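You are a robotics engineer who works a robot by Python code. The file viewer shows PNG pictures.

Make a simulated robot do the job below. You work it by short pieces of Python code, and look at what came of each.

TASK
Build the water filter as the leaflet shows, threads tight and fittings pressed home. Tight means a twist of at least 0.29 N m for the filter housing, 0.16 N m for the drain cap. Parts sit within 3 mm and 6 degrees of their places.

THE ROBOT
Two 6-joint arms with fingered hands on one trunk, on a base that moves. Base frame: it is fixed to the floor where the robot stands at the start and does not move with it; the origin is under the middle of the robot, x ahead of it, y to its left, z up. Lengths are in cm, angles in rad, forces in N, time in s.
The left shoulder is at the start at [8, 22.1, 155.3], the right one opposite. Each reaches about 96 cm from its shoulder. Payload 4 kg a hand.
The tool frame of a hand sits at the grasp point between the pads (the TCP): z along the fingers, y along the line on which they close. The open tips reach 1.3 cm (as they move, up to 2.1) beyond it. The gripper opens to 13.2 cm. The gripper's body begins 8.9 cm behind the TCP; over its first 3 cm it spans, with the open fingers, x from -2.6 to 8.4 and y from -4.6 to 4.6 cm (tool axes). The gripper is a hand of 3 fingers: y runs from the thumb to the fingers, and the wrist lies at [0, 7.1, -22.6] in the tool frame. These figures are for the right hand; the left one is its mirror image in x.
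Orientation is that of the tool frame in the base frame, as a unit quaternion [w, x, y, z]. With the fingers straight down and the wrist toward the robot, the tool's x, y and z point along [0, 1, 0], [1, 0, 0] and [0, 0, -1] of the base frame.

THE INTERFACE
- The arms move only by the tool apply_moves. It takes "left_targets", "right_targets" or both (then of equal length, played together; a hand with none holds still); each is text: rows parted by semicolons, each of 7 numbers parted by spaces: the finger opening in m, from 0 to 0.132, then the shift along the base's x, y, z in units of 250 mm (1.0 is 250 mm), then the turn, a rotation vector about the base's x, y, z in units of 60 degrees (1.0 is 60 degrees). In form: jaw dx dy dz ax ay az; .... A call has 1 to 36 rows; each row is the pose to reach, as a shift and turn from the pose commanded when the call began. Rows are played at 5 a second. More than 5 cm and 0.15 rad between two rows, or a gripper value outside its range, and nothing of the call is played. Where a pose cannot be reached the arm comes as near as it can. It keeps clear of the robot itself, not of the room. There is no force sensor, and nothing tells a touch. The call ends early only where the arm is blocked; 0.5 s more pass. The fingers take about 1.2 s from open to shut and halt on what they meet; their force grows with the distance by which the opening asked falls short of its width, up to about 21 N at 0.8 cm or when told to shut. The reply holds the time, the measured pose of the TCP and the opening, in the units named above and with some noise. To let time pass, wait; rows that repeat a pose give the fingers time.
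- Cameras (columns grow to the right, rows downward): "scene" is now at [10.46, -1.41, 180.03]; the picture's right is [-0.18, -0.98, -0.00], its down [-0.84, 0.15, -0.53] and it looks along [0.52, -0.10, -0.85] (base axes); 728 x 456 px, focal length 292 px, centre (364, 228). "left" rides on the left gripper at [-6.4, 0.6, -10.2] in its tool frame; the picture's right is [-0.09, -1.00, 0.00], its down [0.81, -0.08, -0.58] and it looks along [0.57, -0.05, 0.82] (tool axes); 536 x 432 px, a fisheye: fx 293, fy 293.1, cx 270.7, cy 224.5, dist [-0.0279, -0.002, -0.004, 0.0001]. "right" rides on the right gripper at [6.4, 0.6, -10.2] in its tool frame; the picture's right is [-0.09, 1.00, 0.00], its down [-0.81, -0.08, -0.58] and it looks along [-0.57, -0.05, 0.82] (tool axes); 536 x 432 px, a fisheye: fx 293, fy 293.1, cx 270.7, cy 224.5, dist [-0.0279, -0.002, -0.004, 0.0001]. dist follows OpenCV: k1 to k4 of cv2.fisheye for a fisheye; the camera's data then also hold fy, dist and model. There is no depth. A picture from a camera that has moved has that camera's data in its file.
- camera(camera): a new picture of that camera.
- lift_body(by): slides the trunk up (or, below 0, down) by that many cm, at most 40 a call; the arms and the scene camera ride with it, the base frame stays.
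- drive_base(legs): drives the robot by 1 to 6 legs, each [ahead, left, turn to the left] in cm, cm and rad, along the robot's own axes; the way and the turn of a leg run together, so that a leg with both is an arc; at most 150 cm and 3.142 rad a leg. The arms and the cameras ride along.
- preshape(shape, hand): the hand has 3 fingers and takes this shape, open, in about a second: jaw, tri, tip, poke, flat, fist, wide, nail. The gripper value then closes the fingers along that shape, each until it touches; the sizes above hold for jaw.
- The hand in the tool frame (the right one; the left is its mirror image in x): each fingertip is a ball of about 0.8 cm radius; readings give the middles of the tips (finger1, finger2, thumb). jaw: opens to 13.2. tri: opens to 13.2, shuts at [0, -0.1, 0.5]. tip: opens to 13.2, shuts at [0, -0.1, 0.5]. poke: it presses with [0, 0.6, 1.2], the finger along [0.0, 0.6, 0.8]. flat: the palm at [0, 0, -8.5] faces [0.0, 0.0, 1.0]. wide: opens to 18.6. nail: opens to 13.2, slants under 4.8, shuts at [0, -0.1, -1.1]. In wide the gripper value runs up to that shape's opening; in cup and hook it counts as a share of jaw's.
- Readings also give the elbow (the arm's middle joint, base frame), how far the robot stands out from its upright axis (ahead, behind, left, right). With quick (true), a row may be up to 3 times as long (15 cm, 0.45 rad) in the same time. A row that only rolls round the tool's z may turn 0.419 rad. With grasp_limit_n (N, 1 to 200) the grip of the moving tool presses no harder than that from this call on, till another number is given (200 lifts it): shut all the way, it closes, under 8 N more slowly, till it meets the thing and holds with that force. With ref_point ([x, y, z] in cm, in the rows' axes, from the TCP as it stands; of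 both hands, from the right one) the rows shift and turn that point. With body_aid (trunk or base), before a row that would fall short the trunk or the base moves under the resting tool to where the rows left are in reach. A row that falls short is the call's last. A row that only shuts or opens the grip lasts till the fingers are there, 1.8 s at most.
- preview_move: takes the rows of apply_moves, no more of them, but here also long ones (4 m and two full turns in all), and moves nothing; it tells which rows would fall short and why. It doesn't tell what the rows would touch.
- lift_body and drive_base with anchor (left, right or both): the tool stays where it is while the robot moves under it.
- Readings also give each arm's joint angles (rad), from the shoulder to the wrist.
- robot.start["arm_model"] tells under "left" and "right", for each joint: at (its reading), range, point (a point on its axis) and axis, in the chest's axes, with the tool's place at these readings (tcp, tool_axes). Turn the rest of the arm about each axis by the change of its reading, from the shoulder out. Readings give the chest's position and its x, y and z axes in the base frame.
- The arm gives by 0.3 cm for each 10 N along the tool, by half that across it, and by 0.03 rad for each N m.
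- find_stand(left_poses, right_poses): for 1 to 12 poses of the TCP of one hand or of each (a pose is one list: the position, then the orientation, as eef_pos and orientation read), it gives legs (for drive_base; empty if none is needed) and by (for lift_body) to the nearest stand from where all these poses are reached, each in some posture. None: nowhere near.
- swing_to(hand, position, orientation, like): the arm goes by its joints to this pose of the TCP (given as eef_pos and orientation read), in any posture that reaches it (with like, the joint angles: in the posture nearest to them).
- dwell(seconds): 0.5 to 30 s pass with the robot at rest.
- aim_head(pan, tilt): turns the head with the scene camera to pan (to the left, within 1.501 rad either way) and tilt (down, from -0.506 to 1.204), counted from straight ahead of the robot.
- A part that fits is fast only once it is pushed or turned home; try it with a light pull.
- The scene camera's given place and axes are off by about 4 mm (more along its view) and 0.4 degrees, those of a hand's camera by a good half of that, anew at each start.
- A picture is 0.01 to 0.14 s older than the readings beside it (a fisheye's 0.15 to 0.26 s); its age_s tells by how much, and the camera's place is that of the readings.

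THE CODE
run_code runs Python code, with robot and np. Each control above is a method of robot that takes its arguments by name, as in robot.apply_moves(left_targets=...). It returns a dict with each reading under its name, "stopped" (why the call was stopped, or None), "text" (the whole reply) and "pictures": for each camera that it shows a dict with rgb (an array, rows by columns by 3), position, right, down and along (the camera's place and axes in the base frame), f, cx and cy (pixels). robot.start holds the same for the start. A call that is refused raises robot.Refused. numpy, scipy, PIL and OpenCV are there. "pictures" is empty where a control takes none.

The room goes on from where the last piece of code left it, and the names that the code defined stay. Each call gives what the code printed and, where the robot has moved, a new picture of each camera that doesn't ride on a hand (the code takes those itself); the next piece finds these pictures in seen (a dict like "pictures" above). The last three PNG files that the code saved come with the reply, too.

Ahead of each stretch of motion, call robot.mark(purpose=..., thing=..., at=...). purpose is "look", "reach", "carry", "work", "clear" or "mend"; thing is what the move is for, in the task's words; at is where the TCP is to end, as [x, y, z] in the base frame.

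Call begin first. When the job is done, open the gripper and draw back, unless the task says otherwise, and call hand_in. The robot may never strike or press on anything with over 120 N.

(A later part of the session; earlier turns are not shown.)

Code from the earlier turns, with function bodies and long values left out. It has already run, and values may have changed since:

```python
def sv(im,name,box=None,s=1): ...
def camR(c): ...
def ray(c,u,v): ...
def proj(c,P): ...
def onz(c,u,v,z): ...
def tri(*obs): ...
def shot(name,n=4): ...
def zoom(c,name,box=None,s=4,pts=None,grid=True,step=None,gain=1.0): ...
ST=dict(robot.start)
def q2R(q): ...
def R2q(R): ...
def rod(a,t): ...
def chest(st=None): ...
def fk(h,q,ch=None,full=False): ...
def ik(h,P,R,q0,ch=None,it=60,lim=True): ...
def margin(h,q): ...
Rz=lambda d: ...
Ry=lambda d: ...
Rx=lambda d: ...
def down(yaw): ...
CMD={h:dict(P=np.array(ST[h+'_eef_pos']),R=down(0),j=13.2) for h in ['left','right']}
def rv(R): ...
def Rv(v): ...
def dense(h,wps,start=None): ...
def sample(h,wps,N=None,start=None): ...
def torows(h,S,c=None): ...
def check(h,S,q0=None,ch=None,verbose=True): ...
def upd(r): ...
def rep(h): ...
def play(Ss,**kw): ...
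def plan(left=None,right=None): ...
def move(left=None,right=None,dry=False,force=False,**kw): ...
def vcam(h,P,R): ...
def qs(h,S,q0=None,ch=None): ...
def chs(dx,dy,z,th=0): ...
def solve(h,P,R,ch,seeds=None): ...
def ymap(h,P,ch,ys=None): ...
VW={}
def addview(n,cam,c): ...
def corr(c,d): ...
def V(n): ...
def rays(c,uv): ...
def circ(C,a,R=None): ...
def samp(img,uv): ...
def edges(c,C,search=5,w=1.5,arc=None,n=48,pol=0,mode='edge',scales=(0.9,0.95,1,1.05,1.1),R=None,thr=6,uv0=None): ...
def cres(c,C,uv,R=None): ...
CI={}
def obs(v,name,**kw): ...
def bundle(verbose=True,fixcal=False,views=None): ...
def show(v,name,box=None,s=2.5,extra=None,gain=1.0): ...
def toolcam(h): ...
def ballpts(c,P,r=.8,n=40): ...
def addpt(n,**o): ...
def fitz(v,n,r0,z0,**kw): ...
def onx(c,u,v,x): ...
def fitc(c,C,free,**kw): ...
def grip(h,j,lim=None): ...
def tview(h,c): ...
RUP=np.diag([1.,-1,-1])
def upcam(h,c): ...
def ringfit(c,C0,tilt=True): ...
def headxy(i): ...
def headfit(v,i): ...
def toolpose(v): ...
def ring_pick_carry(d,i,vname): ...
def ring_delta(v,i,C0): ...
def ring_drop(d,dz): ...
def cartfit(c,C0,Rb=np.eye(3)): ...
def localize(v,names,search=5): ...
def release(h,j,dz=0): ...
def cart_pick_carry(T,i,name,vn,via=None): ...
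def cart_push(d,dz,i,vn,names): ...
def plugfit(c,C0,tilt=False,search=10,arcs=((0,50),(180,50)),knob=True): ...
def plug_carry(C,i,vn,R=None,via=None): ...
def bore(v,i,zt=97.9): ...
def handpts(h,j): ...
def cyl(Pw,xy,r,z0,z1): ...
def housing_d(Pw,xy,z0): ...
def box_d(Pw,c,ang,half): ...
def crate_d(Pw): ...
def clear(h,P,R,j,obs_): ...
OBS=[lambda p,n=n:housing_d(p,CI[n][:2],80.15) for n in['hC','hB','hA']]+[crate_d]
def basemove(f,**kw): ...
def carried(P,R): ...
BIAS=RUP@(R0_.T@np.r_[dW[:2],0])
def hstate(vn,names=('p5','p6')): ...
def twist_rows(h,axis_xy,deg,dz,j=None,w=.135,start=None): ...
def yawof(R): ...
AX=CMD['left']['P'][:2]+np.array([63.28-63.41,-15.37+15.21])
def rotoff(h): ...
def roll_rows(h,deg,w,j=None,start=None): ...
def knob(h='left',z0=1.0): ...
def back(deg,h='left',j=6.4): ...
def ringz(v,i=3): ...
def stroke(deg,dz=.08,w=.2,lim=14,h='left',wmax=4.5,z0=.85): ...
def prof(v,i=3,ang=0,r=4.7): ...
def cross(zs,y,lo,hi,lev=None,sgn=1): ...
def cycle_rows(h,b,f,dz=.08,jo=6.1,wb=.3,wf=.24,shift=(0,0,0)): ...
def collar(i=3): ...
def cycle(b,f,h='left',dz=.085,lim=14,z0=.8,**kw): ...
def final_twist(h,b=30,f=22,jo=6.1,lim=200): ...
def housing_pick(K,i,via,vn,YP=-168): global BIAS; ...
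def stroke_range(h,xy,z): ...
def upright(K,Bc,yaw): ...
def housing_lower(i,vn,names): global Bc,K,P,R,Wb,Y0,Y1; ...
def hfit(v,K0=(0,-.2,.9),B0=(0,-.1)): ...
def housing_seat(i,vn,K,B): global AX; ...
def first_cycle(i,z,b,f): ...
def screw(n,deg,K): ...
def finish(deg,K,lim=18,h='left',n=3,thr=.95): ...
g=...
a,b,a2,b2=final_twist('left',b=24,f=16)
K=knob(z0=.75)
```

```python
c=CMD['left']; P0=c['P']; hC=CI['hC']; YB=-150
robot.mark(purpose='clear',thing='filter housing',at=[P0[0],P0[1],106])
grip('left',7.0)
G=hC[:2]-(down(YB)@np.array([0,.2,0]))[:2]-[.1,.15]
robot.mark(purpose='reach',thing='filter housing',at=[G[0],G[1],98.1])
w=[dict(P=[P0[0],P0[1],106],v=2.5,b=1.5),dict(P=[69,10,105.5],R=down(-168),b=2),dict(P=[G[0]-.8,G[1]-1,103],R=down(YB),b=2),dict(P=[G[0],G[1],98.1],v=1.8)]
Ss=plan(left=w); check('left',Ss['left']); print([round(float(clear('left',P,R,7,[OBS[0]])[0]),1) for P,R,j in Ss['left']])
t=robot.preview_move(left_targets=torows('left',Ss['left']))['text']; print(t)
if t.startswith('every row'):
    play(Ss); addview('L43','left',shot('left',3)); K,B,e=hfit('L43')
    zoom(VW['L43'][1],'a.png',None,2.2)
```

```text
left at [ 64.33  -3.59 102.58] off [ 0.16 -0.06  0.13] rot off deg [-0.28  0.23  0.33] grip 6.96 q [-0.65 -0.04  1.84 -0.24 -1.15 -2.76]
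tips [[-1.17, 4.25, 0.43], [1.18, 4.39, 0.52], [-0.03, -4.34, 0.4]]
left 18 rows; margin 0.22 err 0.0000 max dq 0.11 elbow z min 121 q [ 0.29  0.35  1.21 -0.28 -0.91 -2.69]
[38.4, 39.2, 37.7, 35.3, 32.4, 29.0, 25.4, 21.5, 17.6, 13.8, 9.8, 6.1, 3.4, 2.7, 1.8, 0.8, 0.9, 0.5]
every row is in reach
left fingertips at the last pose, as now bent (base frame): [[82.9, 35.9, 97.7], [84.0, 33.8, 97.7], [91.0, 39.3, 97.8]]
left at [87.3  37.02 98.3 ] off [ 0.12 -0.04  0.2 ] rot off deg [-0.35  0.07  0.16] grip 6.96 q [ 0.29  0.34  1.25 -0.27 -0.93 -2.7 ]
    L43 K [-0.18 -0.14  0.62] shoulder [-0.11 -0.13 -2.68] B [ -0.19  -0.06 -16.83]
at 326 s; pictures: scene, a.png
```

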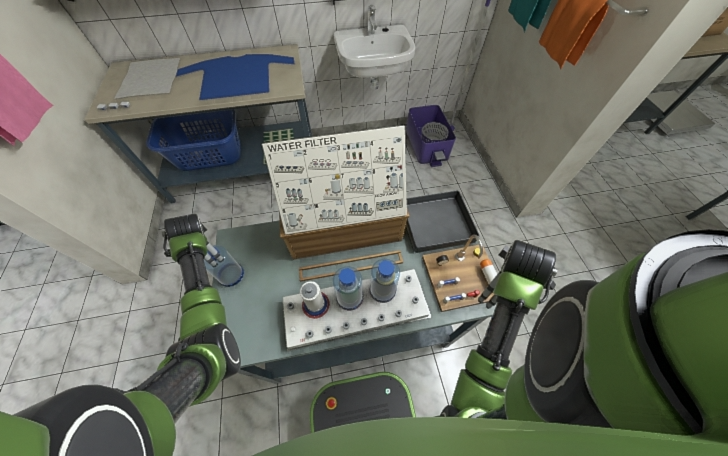

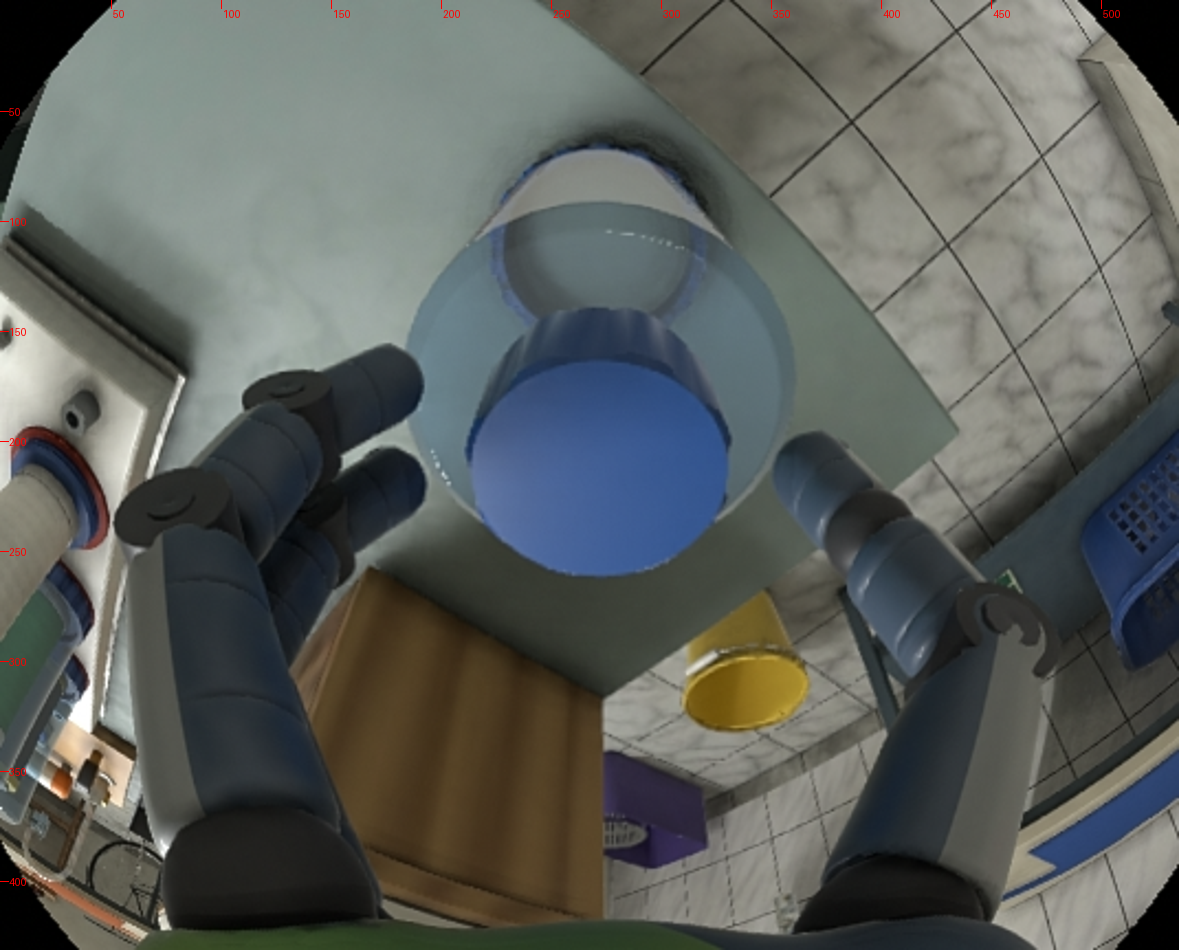

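```python
P0=CMD['left']['P']
ok=housing_pick(np.array([-.2,-.14,.6]),1,[dict(P=[P0[0]-.5,P0[1]-.5,104],v=3,b=2),dict(P=[75,22,119.2],b=3)],'L44',YP=-167)
if ok:
    localize('L44',['p1','p2','p3','pg'])
    K,B,e=hfit('L44'); P,R=toolpose('L44'); Bc=B-BIAS; Bc[2]=K[2]-18.8; Wb=P+R@(RUP@Bc); print(K,B,e,'tool',P,CMD['left']['P'],'knob',P+R@(RUP@K),'bottom',Wb,headxy(1))
```

```text
left at [87.36 37.26 98.02] off [0.22 0.02 0.12] rot off deg [-0.51  0.03  0.16] grip 4.15 q [ 0.29  0.34  1.23 -0.27 -0.92 -2.7 ]
[[-1.13, 2.82, 0.46], [1.21, 2.92, 0.46], [0.03, -2.83, 0.31]]
    L44g K [ 0.07 -0.26  0.92] shoulder [ 0.09 -0.25 -2.38] B [ -0.    -0.19 -16.53]
gripped (array([ 0.07, -0.26,  0.92]), array([ -0.  ,  -0.19, -16.53]), np.float64(0.13627451076062752))
left 14 rows; margin 0.24 err 0.0000 max dq 0.13 elbow z min 121 q [-0.48  0.03  2.28 -0.5  -1.77 -2.56]
crate [18.5, 18.2, 17.3, 15.5, 13.4, 11.6, 10.3, 9.5, 9.4, 10.1, 11.7, 13.7, 15.4, 16.0]
every row is in reach
left fingertips at the last pose, as now bent (base frame): [[62.3, 9.0, 118.6], [62.7, 6.6, 118.6], [68.0, 9.1, 118.8]]
left at [ 65.3    8.41 119.17] off [ 0.09 -0.03  0.17] rot off deg [-0.23 -0.11  0.24] grip 4.11 q [-0.48  0.02  2.3  -0.5  -1.77 -2.56]
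L44 VC [ 0.14  0.03 -0.02 -0.    0.09 -0.01] {'p1': 0.05, 'p2': 0.03, 'p3': 0.11, 'pg': 0.03}
    L44 K [ 0.13 -0.23  0.86] shoulder [ 0.12 -0.21 -2.44] B [ -0.1   -0.01 -16.59]
[ 0.13 -0.23  0.86] [ -0.1   -0.01 -16.59] 0.21785680347430603 tool [ 65.43   8.41 119.18] [ 65.21   8.44 119.  ] knob [ 65.24   8.23 120.04] bottom [ 65.41   8.51 101.24] [65.16  8.54]
at 331 s; pictures: scene, a.png
```

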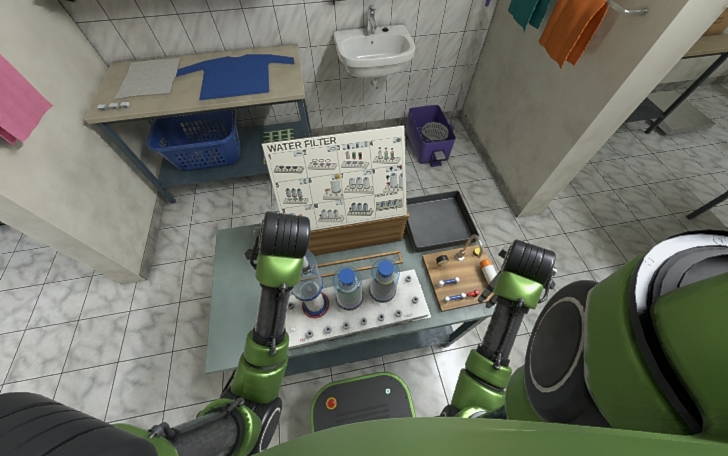

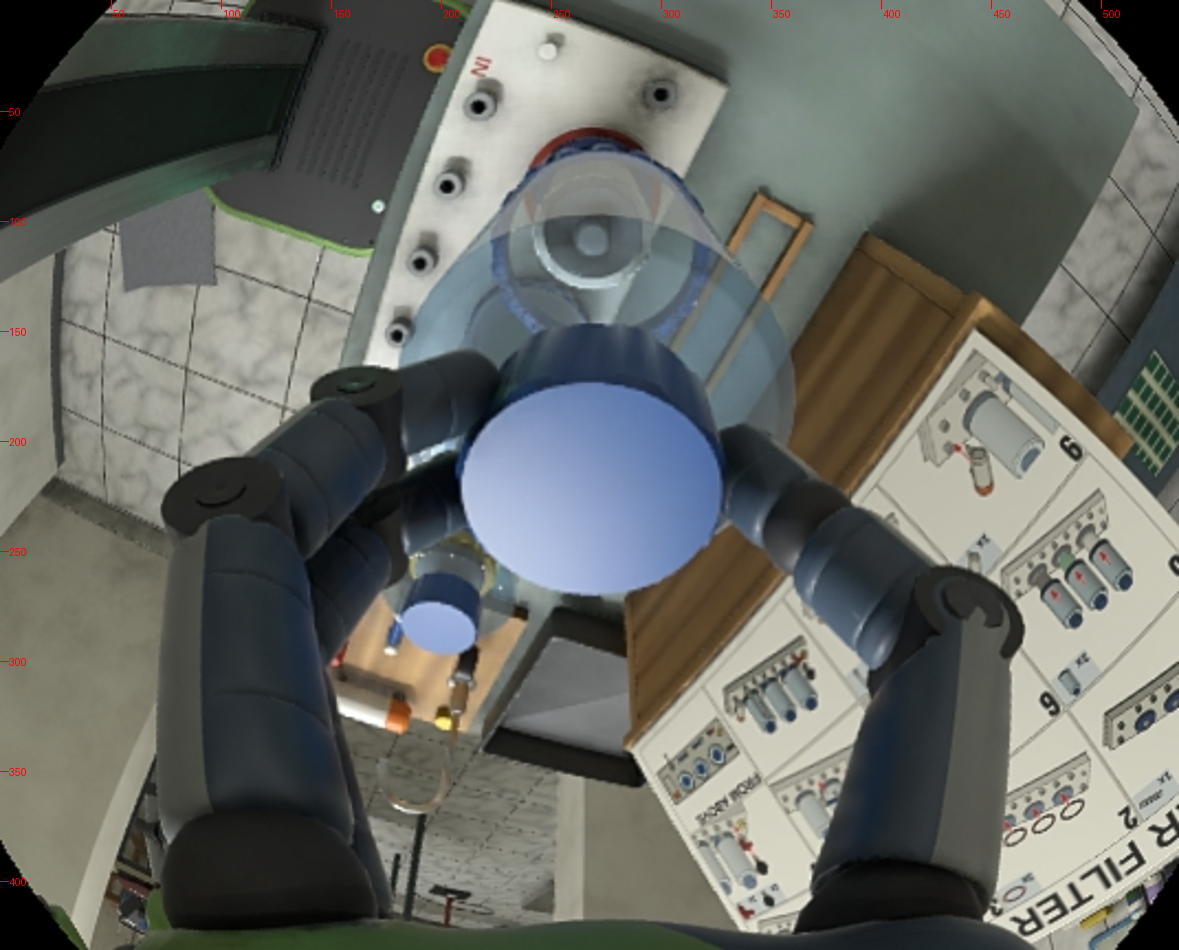

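```python
housing_lower(1,'L45',['p1','p2','p3'])
```

```text
stroke -109 -197
[-1.74 -1.69 -1.7  -1.72 -1.75 -1.79 -1.83 -1.87 -1.91 -1.95 -1.96]
left at [ 65.     8.69 104.15] off [0.03 0.02 0.11] rot off deg [-0.17 -0.09  0.24] grip 4.11 q [-0.52  0.01  1.84 -0.72 -1.96 -1.51]
L45 VC [-0.05 -0.03 -0.    0.01 -0.04  0.02] {'p1': 0.06, 'p2': 0.01, 'p3': 0.06}
    L45 K [ 0.01 -0.24  0.98] shoulder [ 0.11 -0.21 -2.32] B [ -0.13   0.01 -16.47]
[ 0.01 -0.24  0.98] [ -0.13   0.01 -16.47] 0.2876721078489049 
tool [ 65.1    8.71 104.25] [ 64.97   8.67 104.04] knob [ 65.02   8.49 105.23] bottom [65.11  8.59 86.43] [65.16  8.54]
at 334 s; pictures: scene, a.png
```

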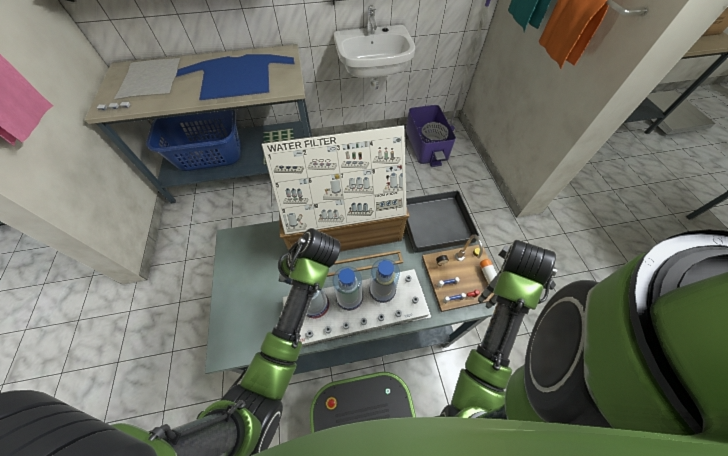

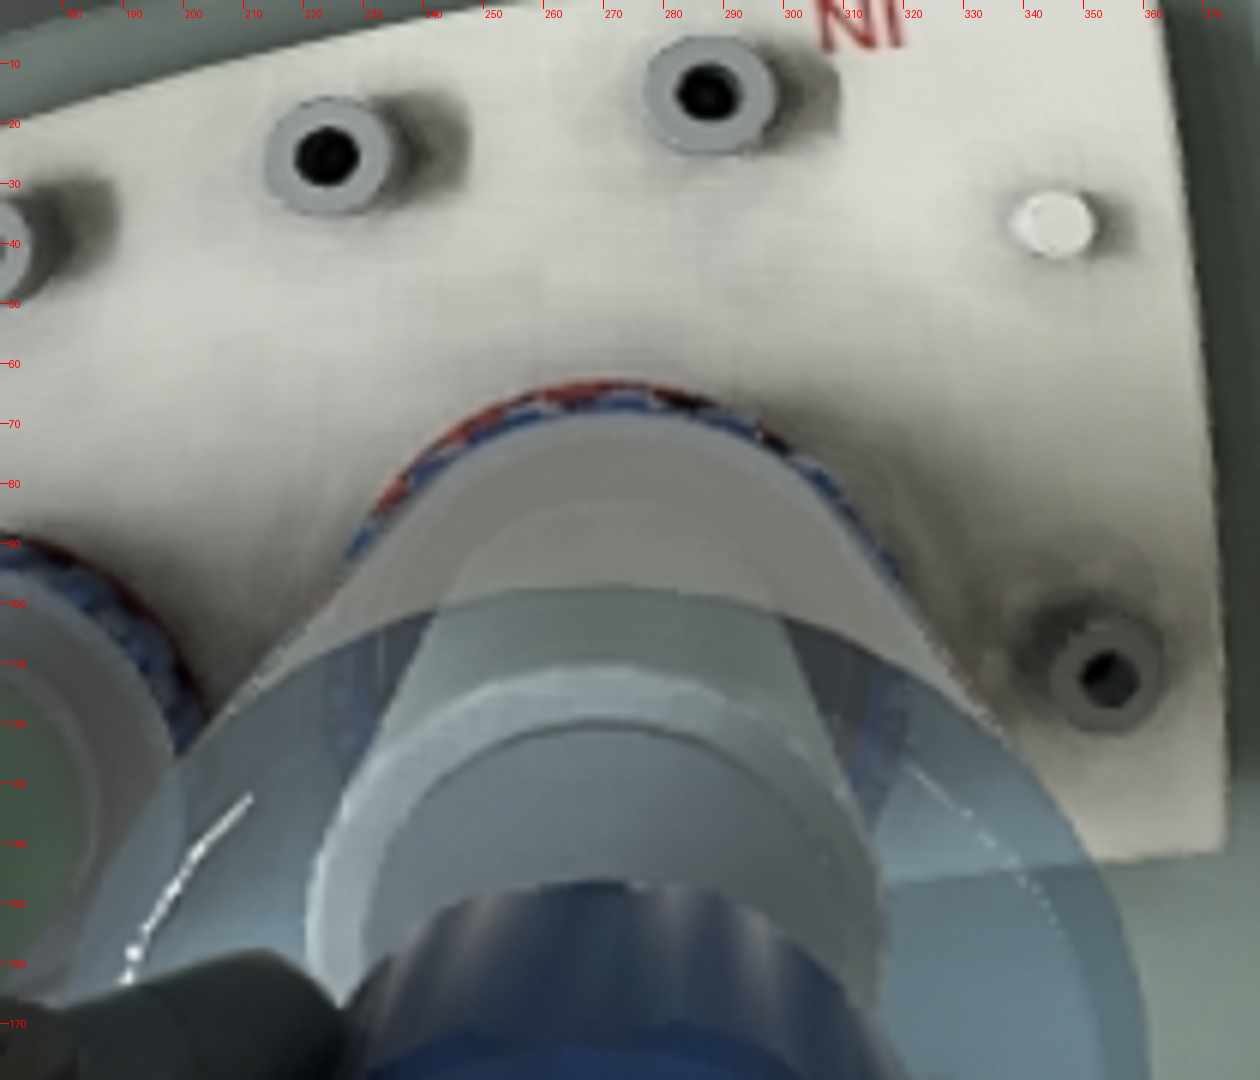

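```python
NAMES=['p1','p2','p3']
K=np.array([.07,-.23,.92]); B=np.array([-.13,.01,-16.5])
robot.mark(purpose='carry',thing='filter housing',at=[65.0,8.6,103.3])
Wb,K=housing_seat(1,'L45',K,B)
print(ST['left_eef_pos'],CMD['left']['P'],rotoff('left'),K,AX)
```

```text
knob [ 65.08   8.48 105.17] bottom [65.11  8.59 86.37] lean [-0.35  0.09  0.  ]
shift [ 0.08  0.06 -0.97]
left at [ 65.01   8.8  103.4 ] off [-0.04  0.07  0.63] rot off deg [-0.3  -0.21  0.24] grip 4.13 q [-0.51  0.01  1.81 -0.71 -1.94 -1.5 ]
L45s VC [ 0.05 -0.   -0.01  0.   -0.01  0.03] {'p1': 0.05, 'p2': 0.02, 'p3': 0.04}
    L45s K [-0.19 -0.25  1.22] shoulder [ 0.02 -0.41 -2.08] B [ -0.06   0.01 -16.23]
seated: knob [ 64.84   8.68 104.58] bottom [65.14  8.52 85.78] [65.16  8.54]
[65.01, 8.8, 103.4] [ 65.05   8.73 102.77] 0.24366426868960187 [-0.19 -0.25  1.22] [65.04  8.5 ]
at 335 s; pictures: scene
```

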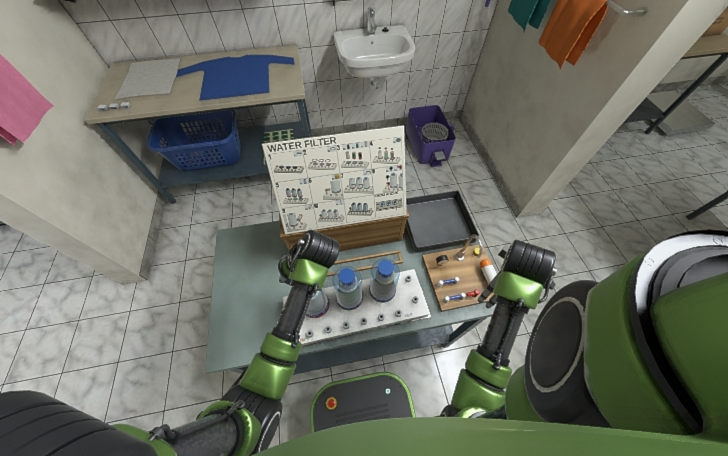

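```python
p=V('L45s'); sv(p,'a.png') if False else None
from PIL import Image
Image.fromarray(V('L45s')['rgb']).resize((1072,864),Image.LANCZOS).save('a.png')
pr=shot('right',6); Image.fromarray(pr['rgb']).resize((1072,864),Image.LANCZOS).save('b.png')
ps=shot('scene',6); zoom(ps,'c.png',(270,230,430,350),7)
print([k for k in VW])
```

```text
['S0', 'S2', 'L0', 'L1', 'L2', 'R0', 'R1', 'R2', 'R3', 'R4', 'R5', 'R6', 'R7', 'R8', 'L3', 'R9', 'R10', 'L4', 'R11', 'R12', 'L5', 'R13', 'L6', 'L7', 'R14', 'L8', 'R15', 'L9', 'R16', 'L10', 'L11', 'L12', 'L13', 'L14', 'S3', 'L15', 'L16', 'L17', 'L18', 'L19', 'L20', 'R17', 'L21', 'S4', 'L22', 'L23', 'L24', 'L25', 'L26', 'L27', 'L28', 'S5', 'L29', 'L30', 'L31', 'L32', 'L33', 'R18', 'L34', 'R19', 'L35', 'R20', 'L36', 'R21', 'L37', 'R22', 'R23', 'R24_0', 'R24_1', 'R25', 'R26', 'Rc1', 'Rc2', 'Rc3', 'Rc4', 'Rc5', 'L39', 'S6', 'L40', 'L41g', 'L41', 'L42', 'L42s', 'L43', 'L44g', 'L44', 'L45', 'L45s']
at 335 s; pictures: a.png, b.png, c.png
```

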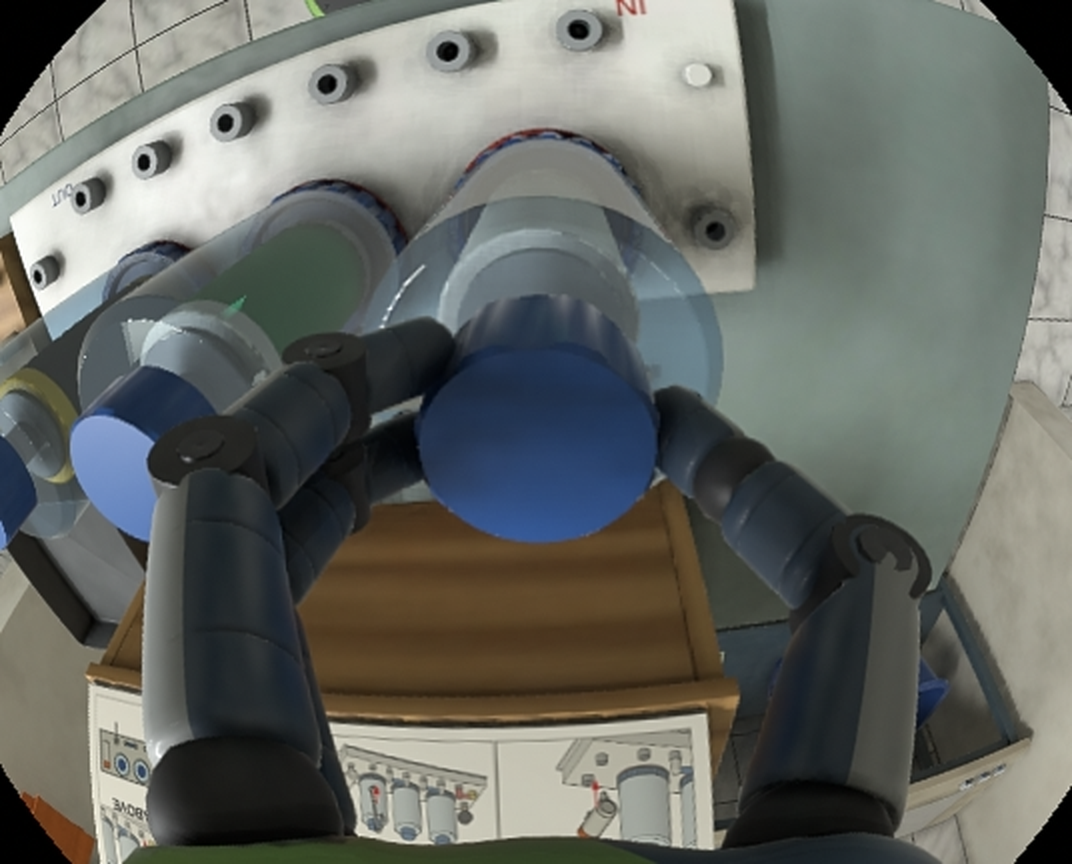

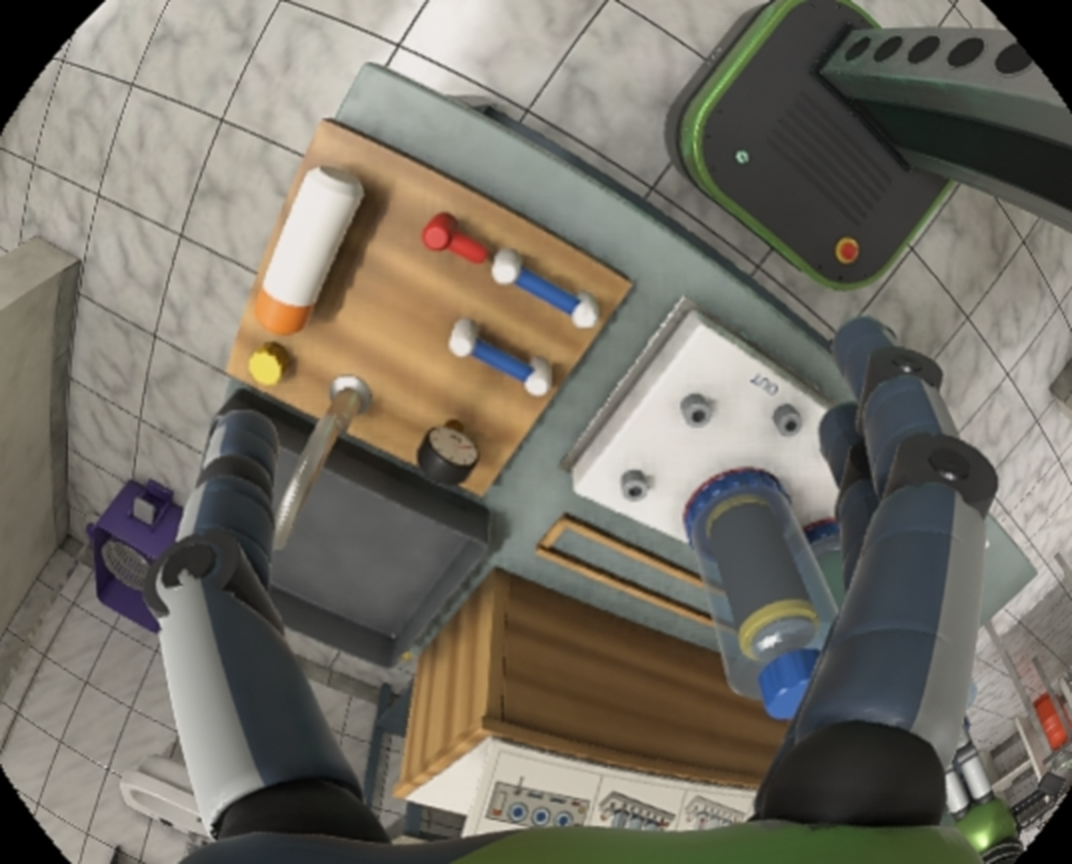

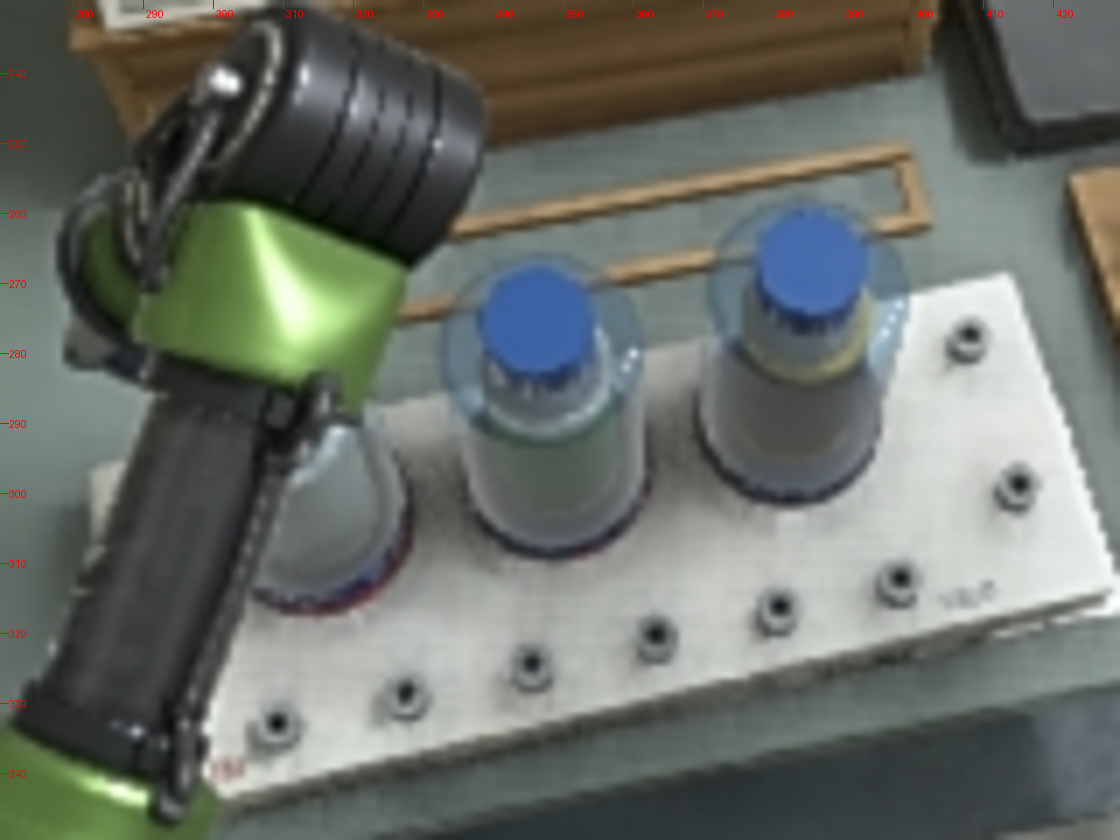

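```python
from PIL import ImageDraw
def side(ims,name):
    W=sum(i.width for i in ims); H=max(i.height for i in ims); O=Image.new('RGB',(W,H)); x=0
    for i in ims: O.paste(i,(x,0)); x+=i.width
    O.save(name)
box=(180,50,370,290)
side([zoom(V(v),None,box,3,gain=1.3) for v in ['L45','L45s','L42s']],'a.png')
for v in ['L42','L42s','L45','L45s']:
    try:
        K_,B_,e=hfit(v,np.array([.07,-.23,.92]),np.array([-.13,0])); P,R=toolpose(v); print(v,P,P+R@(RUP@K_))
    except Exception as ex: print(v,ex)
```

```text
L42 K [-0.36 -0.17  0.68] shoulder [-0.38 -0.16 -2.62] B [ -0.06  -0.05 -16.77]
L42 [ 64.58  -3.3  104.18] [ 64.19  -3.27 104.86]
    L42s K [-0.29 -0.13  0.62] shoulder [-0.38 -0.12 -2.68] B [ -0.19  -0.04 -16.83]
L42s [ 64.66  -3.51 103.52] [ 64.36  -3.49 104.14]
    L45 K [-0.01 -0.24  1.  ] shoulder [ 0.1  -0.21 -2.3 ] B [ -0.13   0.01 -16.45]
L45 [ 65.1    8.71 104.25] [ 65.     8.49 105.25]
    L45s K [-0.19 -0.25  1.22] shoulder [ 0.02 -0.41 -2.08] B [ -0.06   0.01 -16.23]
L45s [ 65.11   8.84 103.36] [ 64.84   8.68 104.58]
at 335 s; pictures: a.png
```

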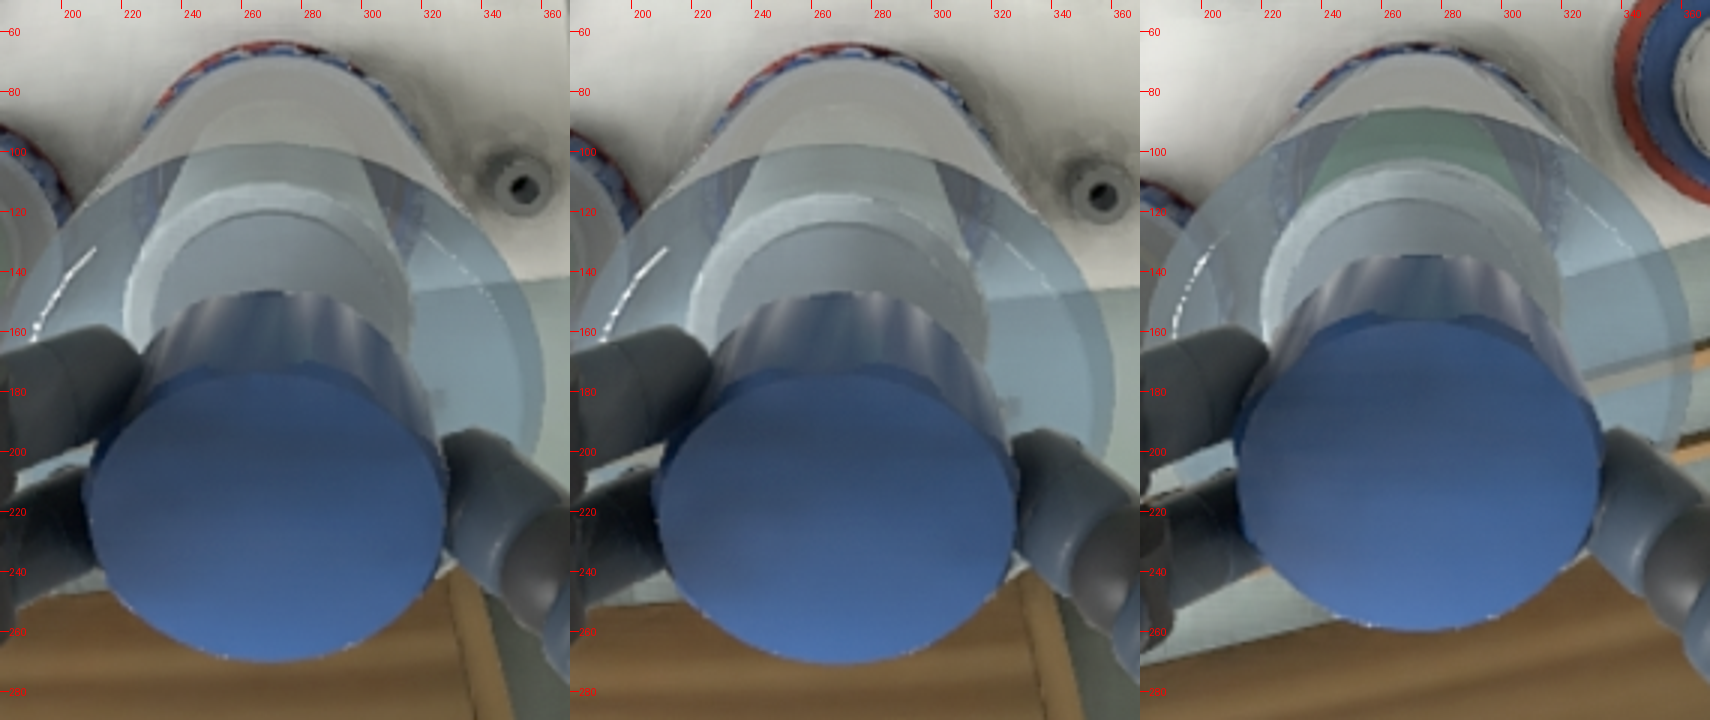

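```python
robot.mark(purpose='work',thing='filter housing',at=[65.05,8.7,103.2])
AX=np.array(CMD['left']['P'][:2])+(headxy(1)-np.array([65.11,8.84]))+[0,.05]
print(AX)
S=twist_rows('left',AX,-(yawof(CMD['left']['R'])-Y1-1),.1); q=qs('left',S); print(len(S),q.min(0),q.max(0))
play({'left':S}); K=knob(z0=.9); print(K,rotoff('left'),ST['left_eef_pos'][2]+K[2])
addview('L46','left',shot('left',3)); Image.fromarray(V('L46')['rgb']).resize((1072,864),Image.LANCZOS).save('a.png')
```

```text
[65.1   8.48]
13 [-0.51 -0.18  1.79 -0.71 -1.89 -2.93  0.  ] [-0.36  0.01  1.99 -0.13 -1.14 -1.54  0.  ]
left at [ 65.41   8.65 103.22] off [0.06 0.1  0.35] rot off deg [0.01 0.13 0.22] grip 4.14 q [-0.36 -0.19  2.01 -0.13 -1.15 -2.92]
[ 0.16 -0.25  0.87] 0.21684995043920982 104.09308513604157
at 338 s; pictures: scene, a.png
```

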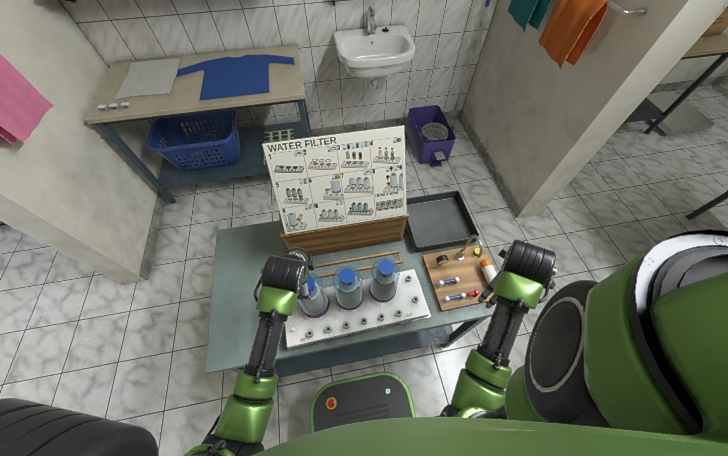

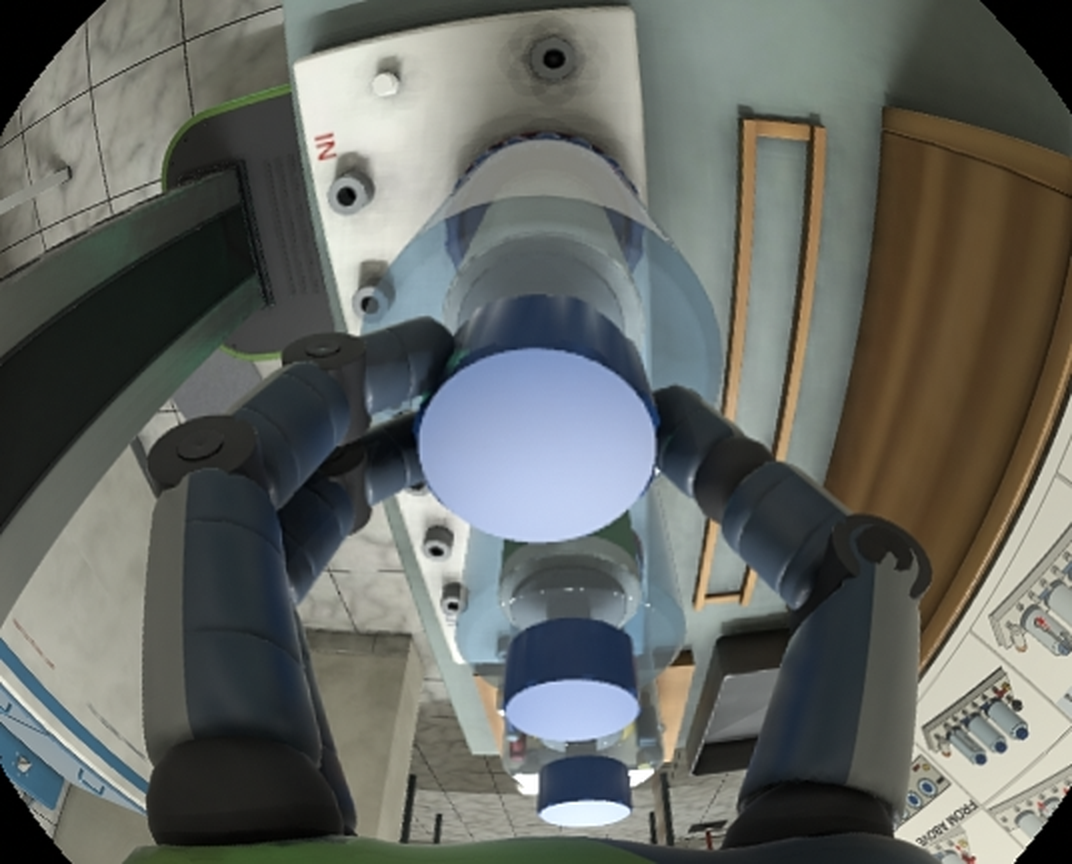

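```python
g,K=first_cycle(1,103.3,88,88)
tot=87+88
if g<.62 and ST['left_grip_width']<4.5:
    g,K=screw(3,88,K); tot+=3*88
print(tot)
```

```text
-1.9597146632977085 -2.9274831622330613
left at [ 65.21   8.45 103.26] off [0.11 0.02 0.04] rot off deg [-0.32  0.05  0.31] grip 4.19 q [-0.38 -0.2   2.02 -0.15 -1.14 -2.91]
>> rot off 0.31 knob top 103.97 [ 0.05 -0.05  0.71]
left at [ 65.12   8.54 103.09] off [ 0.02  0.11 -0.  ] rot off deg [-0.21  0.27 -0.01] grip 4.16 q [-0.38 -0.2   2.02 -0.15 -1.14 -2.91]
>> rot off -0.01 knob top 103.84 [ 0.02 -0.    0.75] [-1.2   1.24  0.  ] t 352.1
left at [ 65.14   8.48 103.03] off [0.04 0.05 0.05] rot off deg [-0.23  0.11  0.47] grip 4.22 q [-0.38 -0.2   2.02 -0.16 -1.13 -2.9 ]
>> rot off 0.47 knob top 103.85 [-0.07 -0.08  0.82] [-1.28  1.24  0.05] t 358.5
left at [ 65.08   8.58 103.07] off [-0.02  0.15  0.17] rot off deg [-0.51  0.48  0.15] grip 4.19 q [-0.37 -0.2   2.01 -0.14 -1.13 -2.91]
>> rot off 0.15 knob top 103.90 [-0.08 -0.08  0.83] [-1.28  1.24  0.05] t 365.0
439
at 365 s; pictures: scene
```

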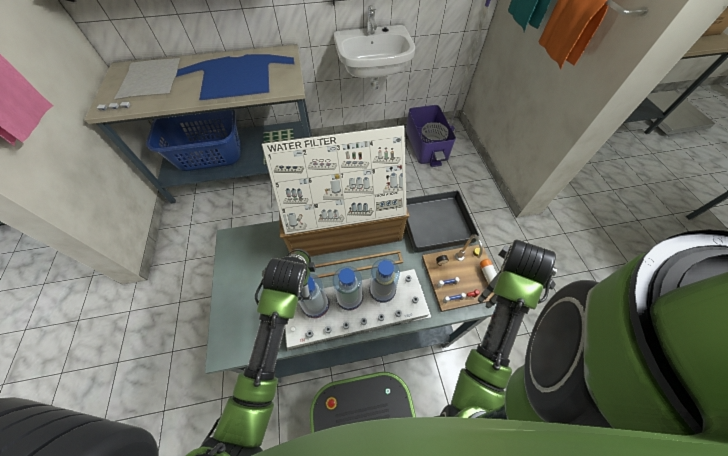

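```python
addview('L47','left',shot('left',8))
for v in ['L46','L47']:
    localize(v,['p1','pg','p2']); u=upcam('left',VW[v][1]); 
    for z0 in(.7,1.0):
        K_=fitc(u,np.r_[0,-.1,z0,2.38],[0,1,2],search=9,scales=(.96,1,1.04),arc=(0,80))[0][:3]; P,R=toolpose(v); print(v,P,K_,P+R@(RUP@K_))
side([zoom(V(v),None,(150,20,400,400),3,gain=1.3) for v in ['L46','L47']],'a.png')
```

```text
L46 VC [-0.02 -0.    0.02  0.    0.09 -0.34] {'p1': 0.08, 'pg': 0.41, 'p2': 0.08}
L46 [ 65.44   8.56 103.25] [ 0.19 -0.25  0.84] [ 65.17   8.45 104.09]
L46 [ 65.44   8.56 103.25] [ 0.14 -0.26  0.9 ] [ 65.18   8.5  104.15]
L47 VC [ 0.04 -0.02  0.01  0.01  0.2  -0.37] {'p1': 0.09, 'pg': 0.15, 'p2': 0.19}
L47 [ 65.29   8.53 102.94] [-0.05 -0.07  0.81] [ 65.24   8.61 103.75]
L47 [ 65.29   8.53 102.94] [-0.2  -0.11  0.96] [ 65.24   8.75 103.9 ]
at 365 s; pictures: a.png
```

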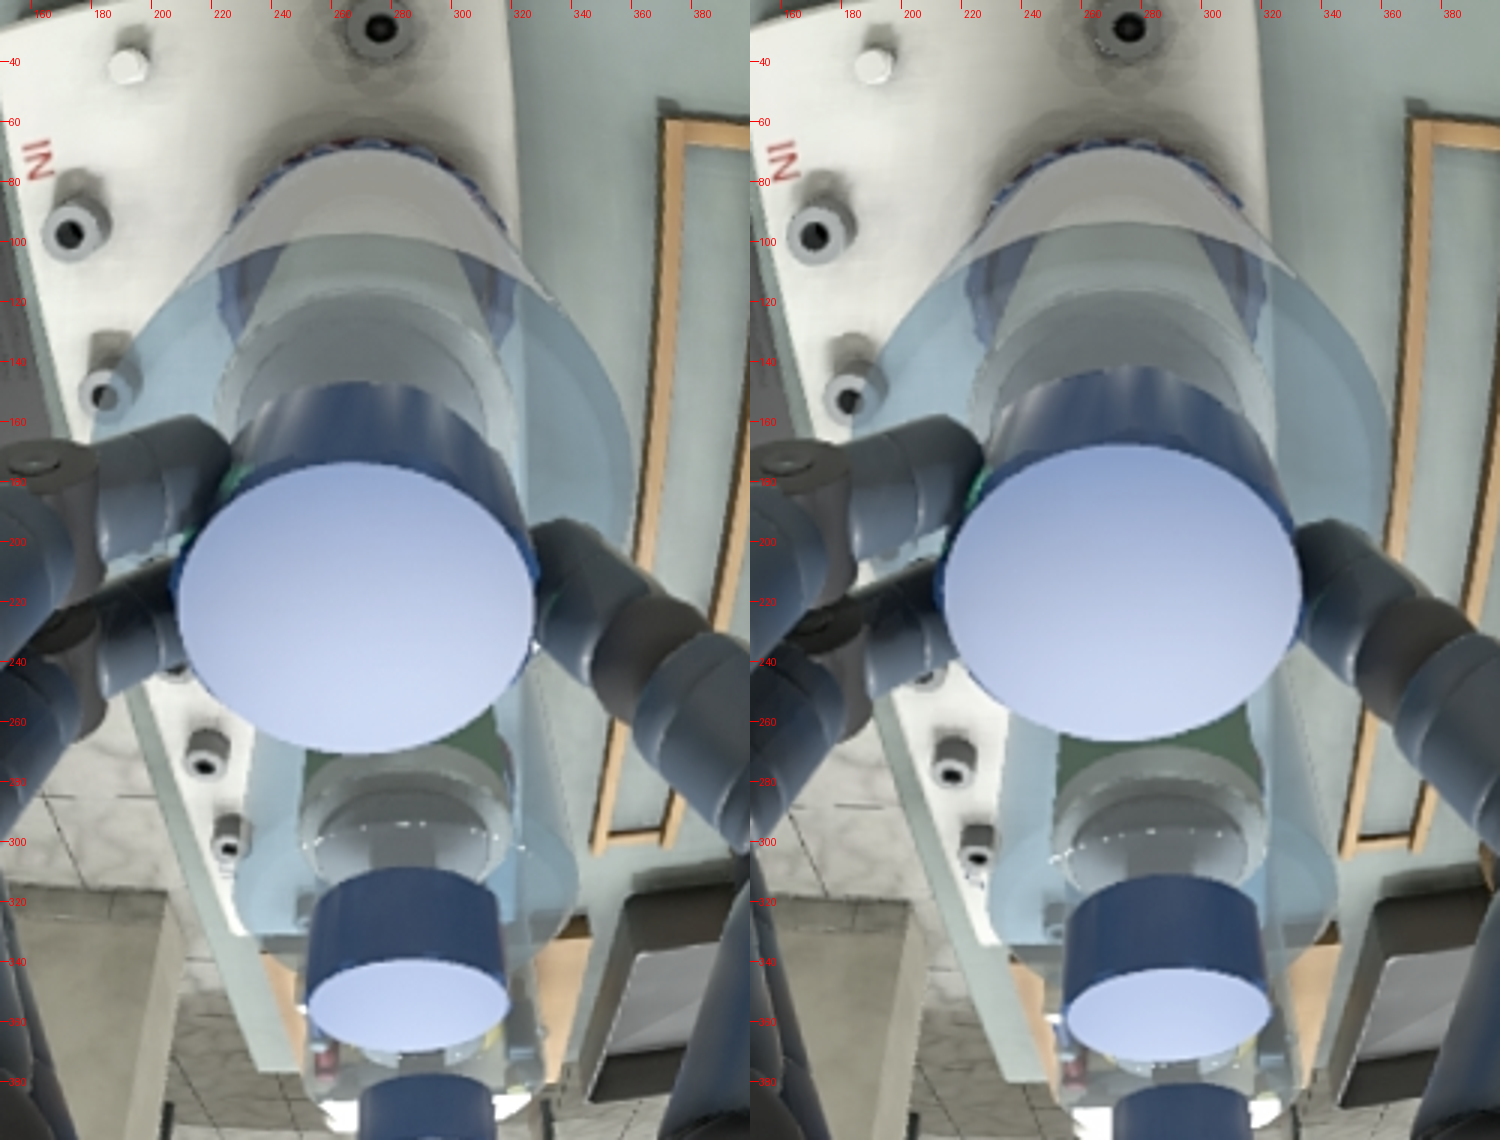

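```python
for k in range(4):
    g,K=screw(1,88,K-[0,0,.06]); tot+=88
    if g>.62 or ST['left_grip_width']>4.5: break
print(tot)
```

```text
left at [ 65.2    8.44 103.06] off [0.1  0.01 0.26] rot off deg [0.02 0.16 0.06] grip 4.12 q [-0.38 -0.2   2.01 -0.15 -1.13 -2.91]
>> rot off 0.06 knob top 103.87 [-0.   -0.05  0.81] [-1.28  1.18 -0.04] t 371.1
left at [ 65.01   8.48 102.89] off [-0.09  0.05  0.2 ] rot off deg [-0.25 -0.05  0.15] grip 4.06 q [-0.38 -0.2   2.01 -0.15 -1.12 -2.91]
>> rot off 0.15 knob top 103.68 [-0.01  0.    0.79] [-1.28  1.18  0.  ] t 377.6
left at [ 65.3    8.54 102.64] off [0.2  0.11 0.07] rot off deg [-0.16  0.02  0.15] grip 4.19 q [-0.38 -0.2   2.   -0.15 -1.12 -2.91]
>> rot off 0.15 knob top 103.40 [-0.03 -0.08  0.76] [-1.28  1.23 -0.04] t 384.2
left at [ 65.13   8.46 102.55] off [0.03 0.03 0.11] rot off deg [-0.28  0.37  0.15] grip 4.08 q [-0.38 -0.2   2.   -0.15 -1.12 -2.91]
>> rot off 0.15 knob top 103.36 [-0.03 -0.01  0.81] [-1.28  1.2  -0.04] t 390.7
791
at 391 s; pictures: scene
```

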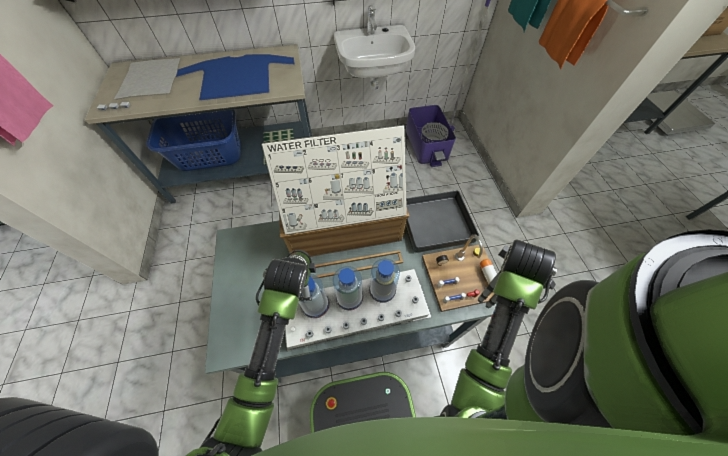

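```python
g,K=screw(1,88,K-[0,0,.03]); tot+=88
if g<.62 and ST['left_grip_width']<4.5:
    g,K=finish(88,K,n=1)
print(tot,g,K,yawof(CMD['left']['R']))
```

```text
left at [ 65.08   8.41 102.47] off [-0.02 -0.02  0.13] rot off deg [0.09 0.07 0.06] grip 4.14 q [-0.38 -0.2   2.   -0.15 -1.11 -2.91]
>> rot off 0.06 knob top 103.30 [-0.01  0.01  0.83] [-1.26  1.2   0.02] t 397.3
left at [ 65.11   8.4  102.43] off [ 0.01 -0.03  0.12] rot off deg [-0.36  0.04  0.33] grip 4.07 q [-0.52 -0.08  1.88 -0.68 -1.61 -1.87]
>> turned 31: rot off 0.33 knob top 103.45 [-0.14 -0.01  1.02]
left at [ 65.03   8.92 102.4 ] off [-0.07  0.49  0.09] rot off deg [-0.34  0.14  1.8 ] grip 4.04 q [-0.46 -0.17  1.96 -0.48 -1.29 -2.36]
>> turned 63: rot off 1.80 knob top 103.83 [-0.16 -0.04  1.43]
879 1.7999408386693172 [-0.16 -0.04  1.43] -170.99999999999997
at 404 s; pictures: scene
```

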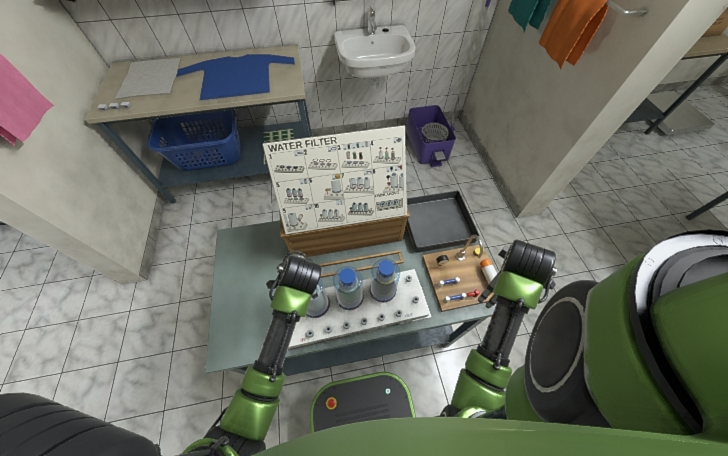

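```python
addview('L48','left',shot('left',6)); Image.fromarray(V('L48')['rgb']).resize((1072,864),Image.LANCZOS).save('a.png')
P,R=toolpose('L48'); print(P,CMD['left']['P'],np.degrees(rv(R@CMD['left']['R'].T)),ST['left_fingertips'])
ps=shot('scene',6); zoom(ps,'c.png',(270,230,430,350),7)
```

```text
[ 65.1    8.84 102.33] [ 65.1    8.43 102.31] [-0.12  0.12  1.72] [[-1.24, 2.54, 0.44], [1.12, 2.78, 0.45], [0.03, -2.96, 0.28]]
at 404 s; pictures: a.png, c.png
```

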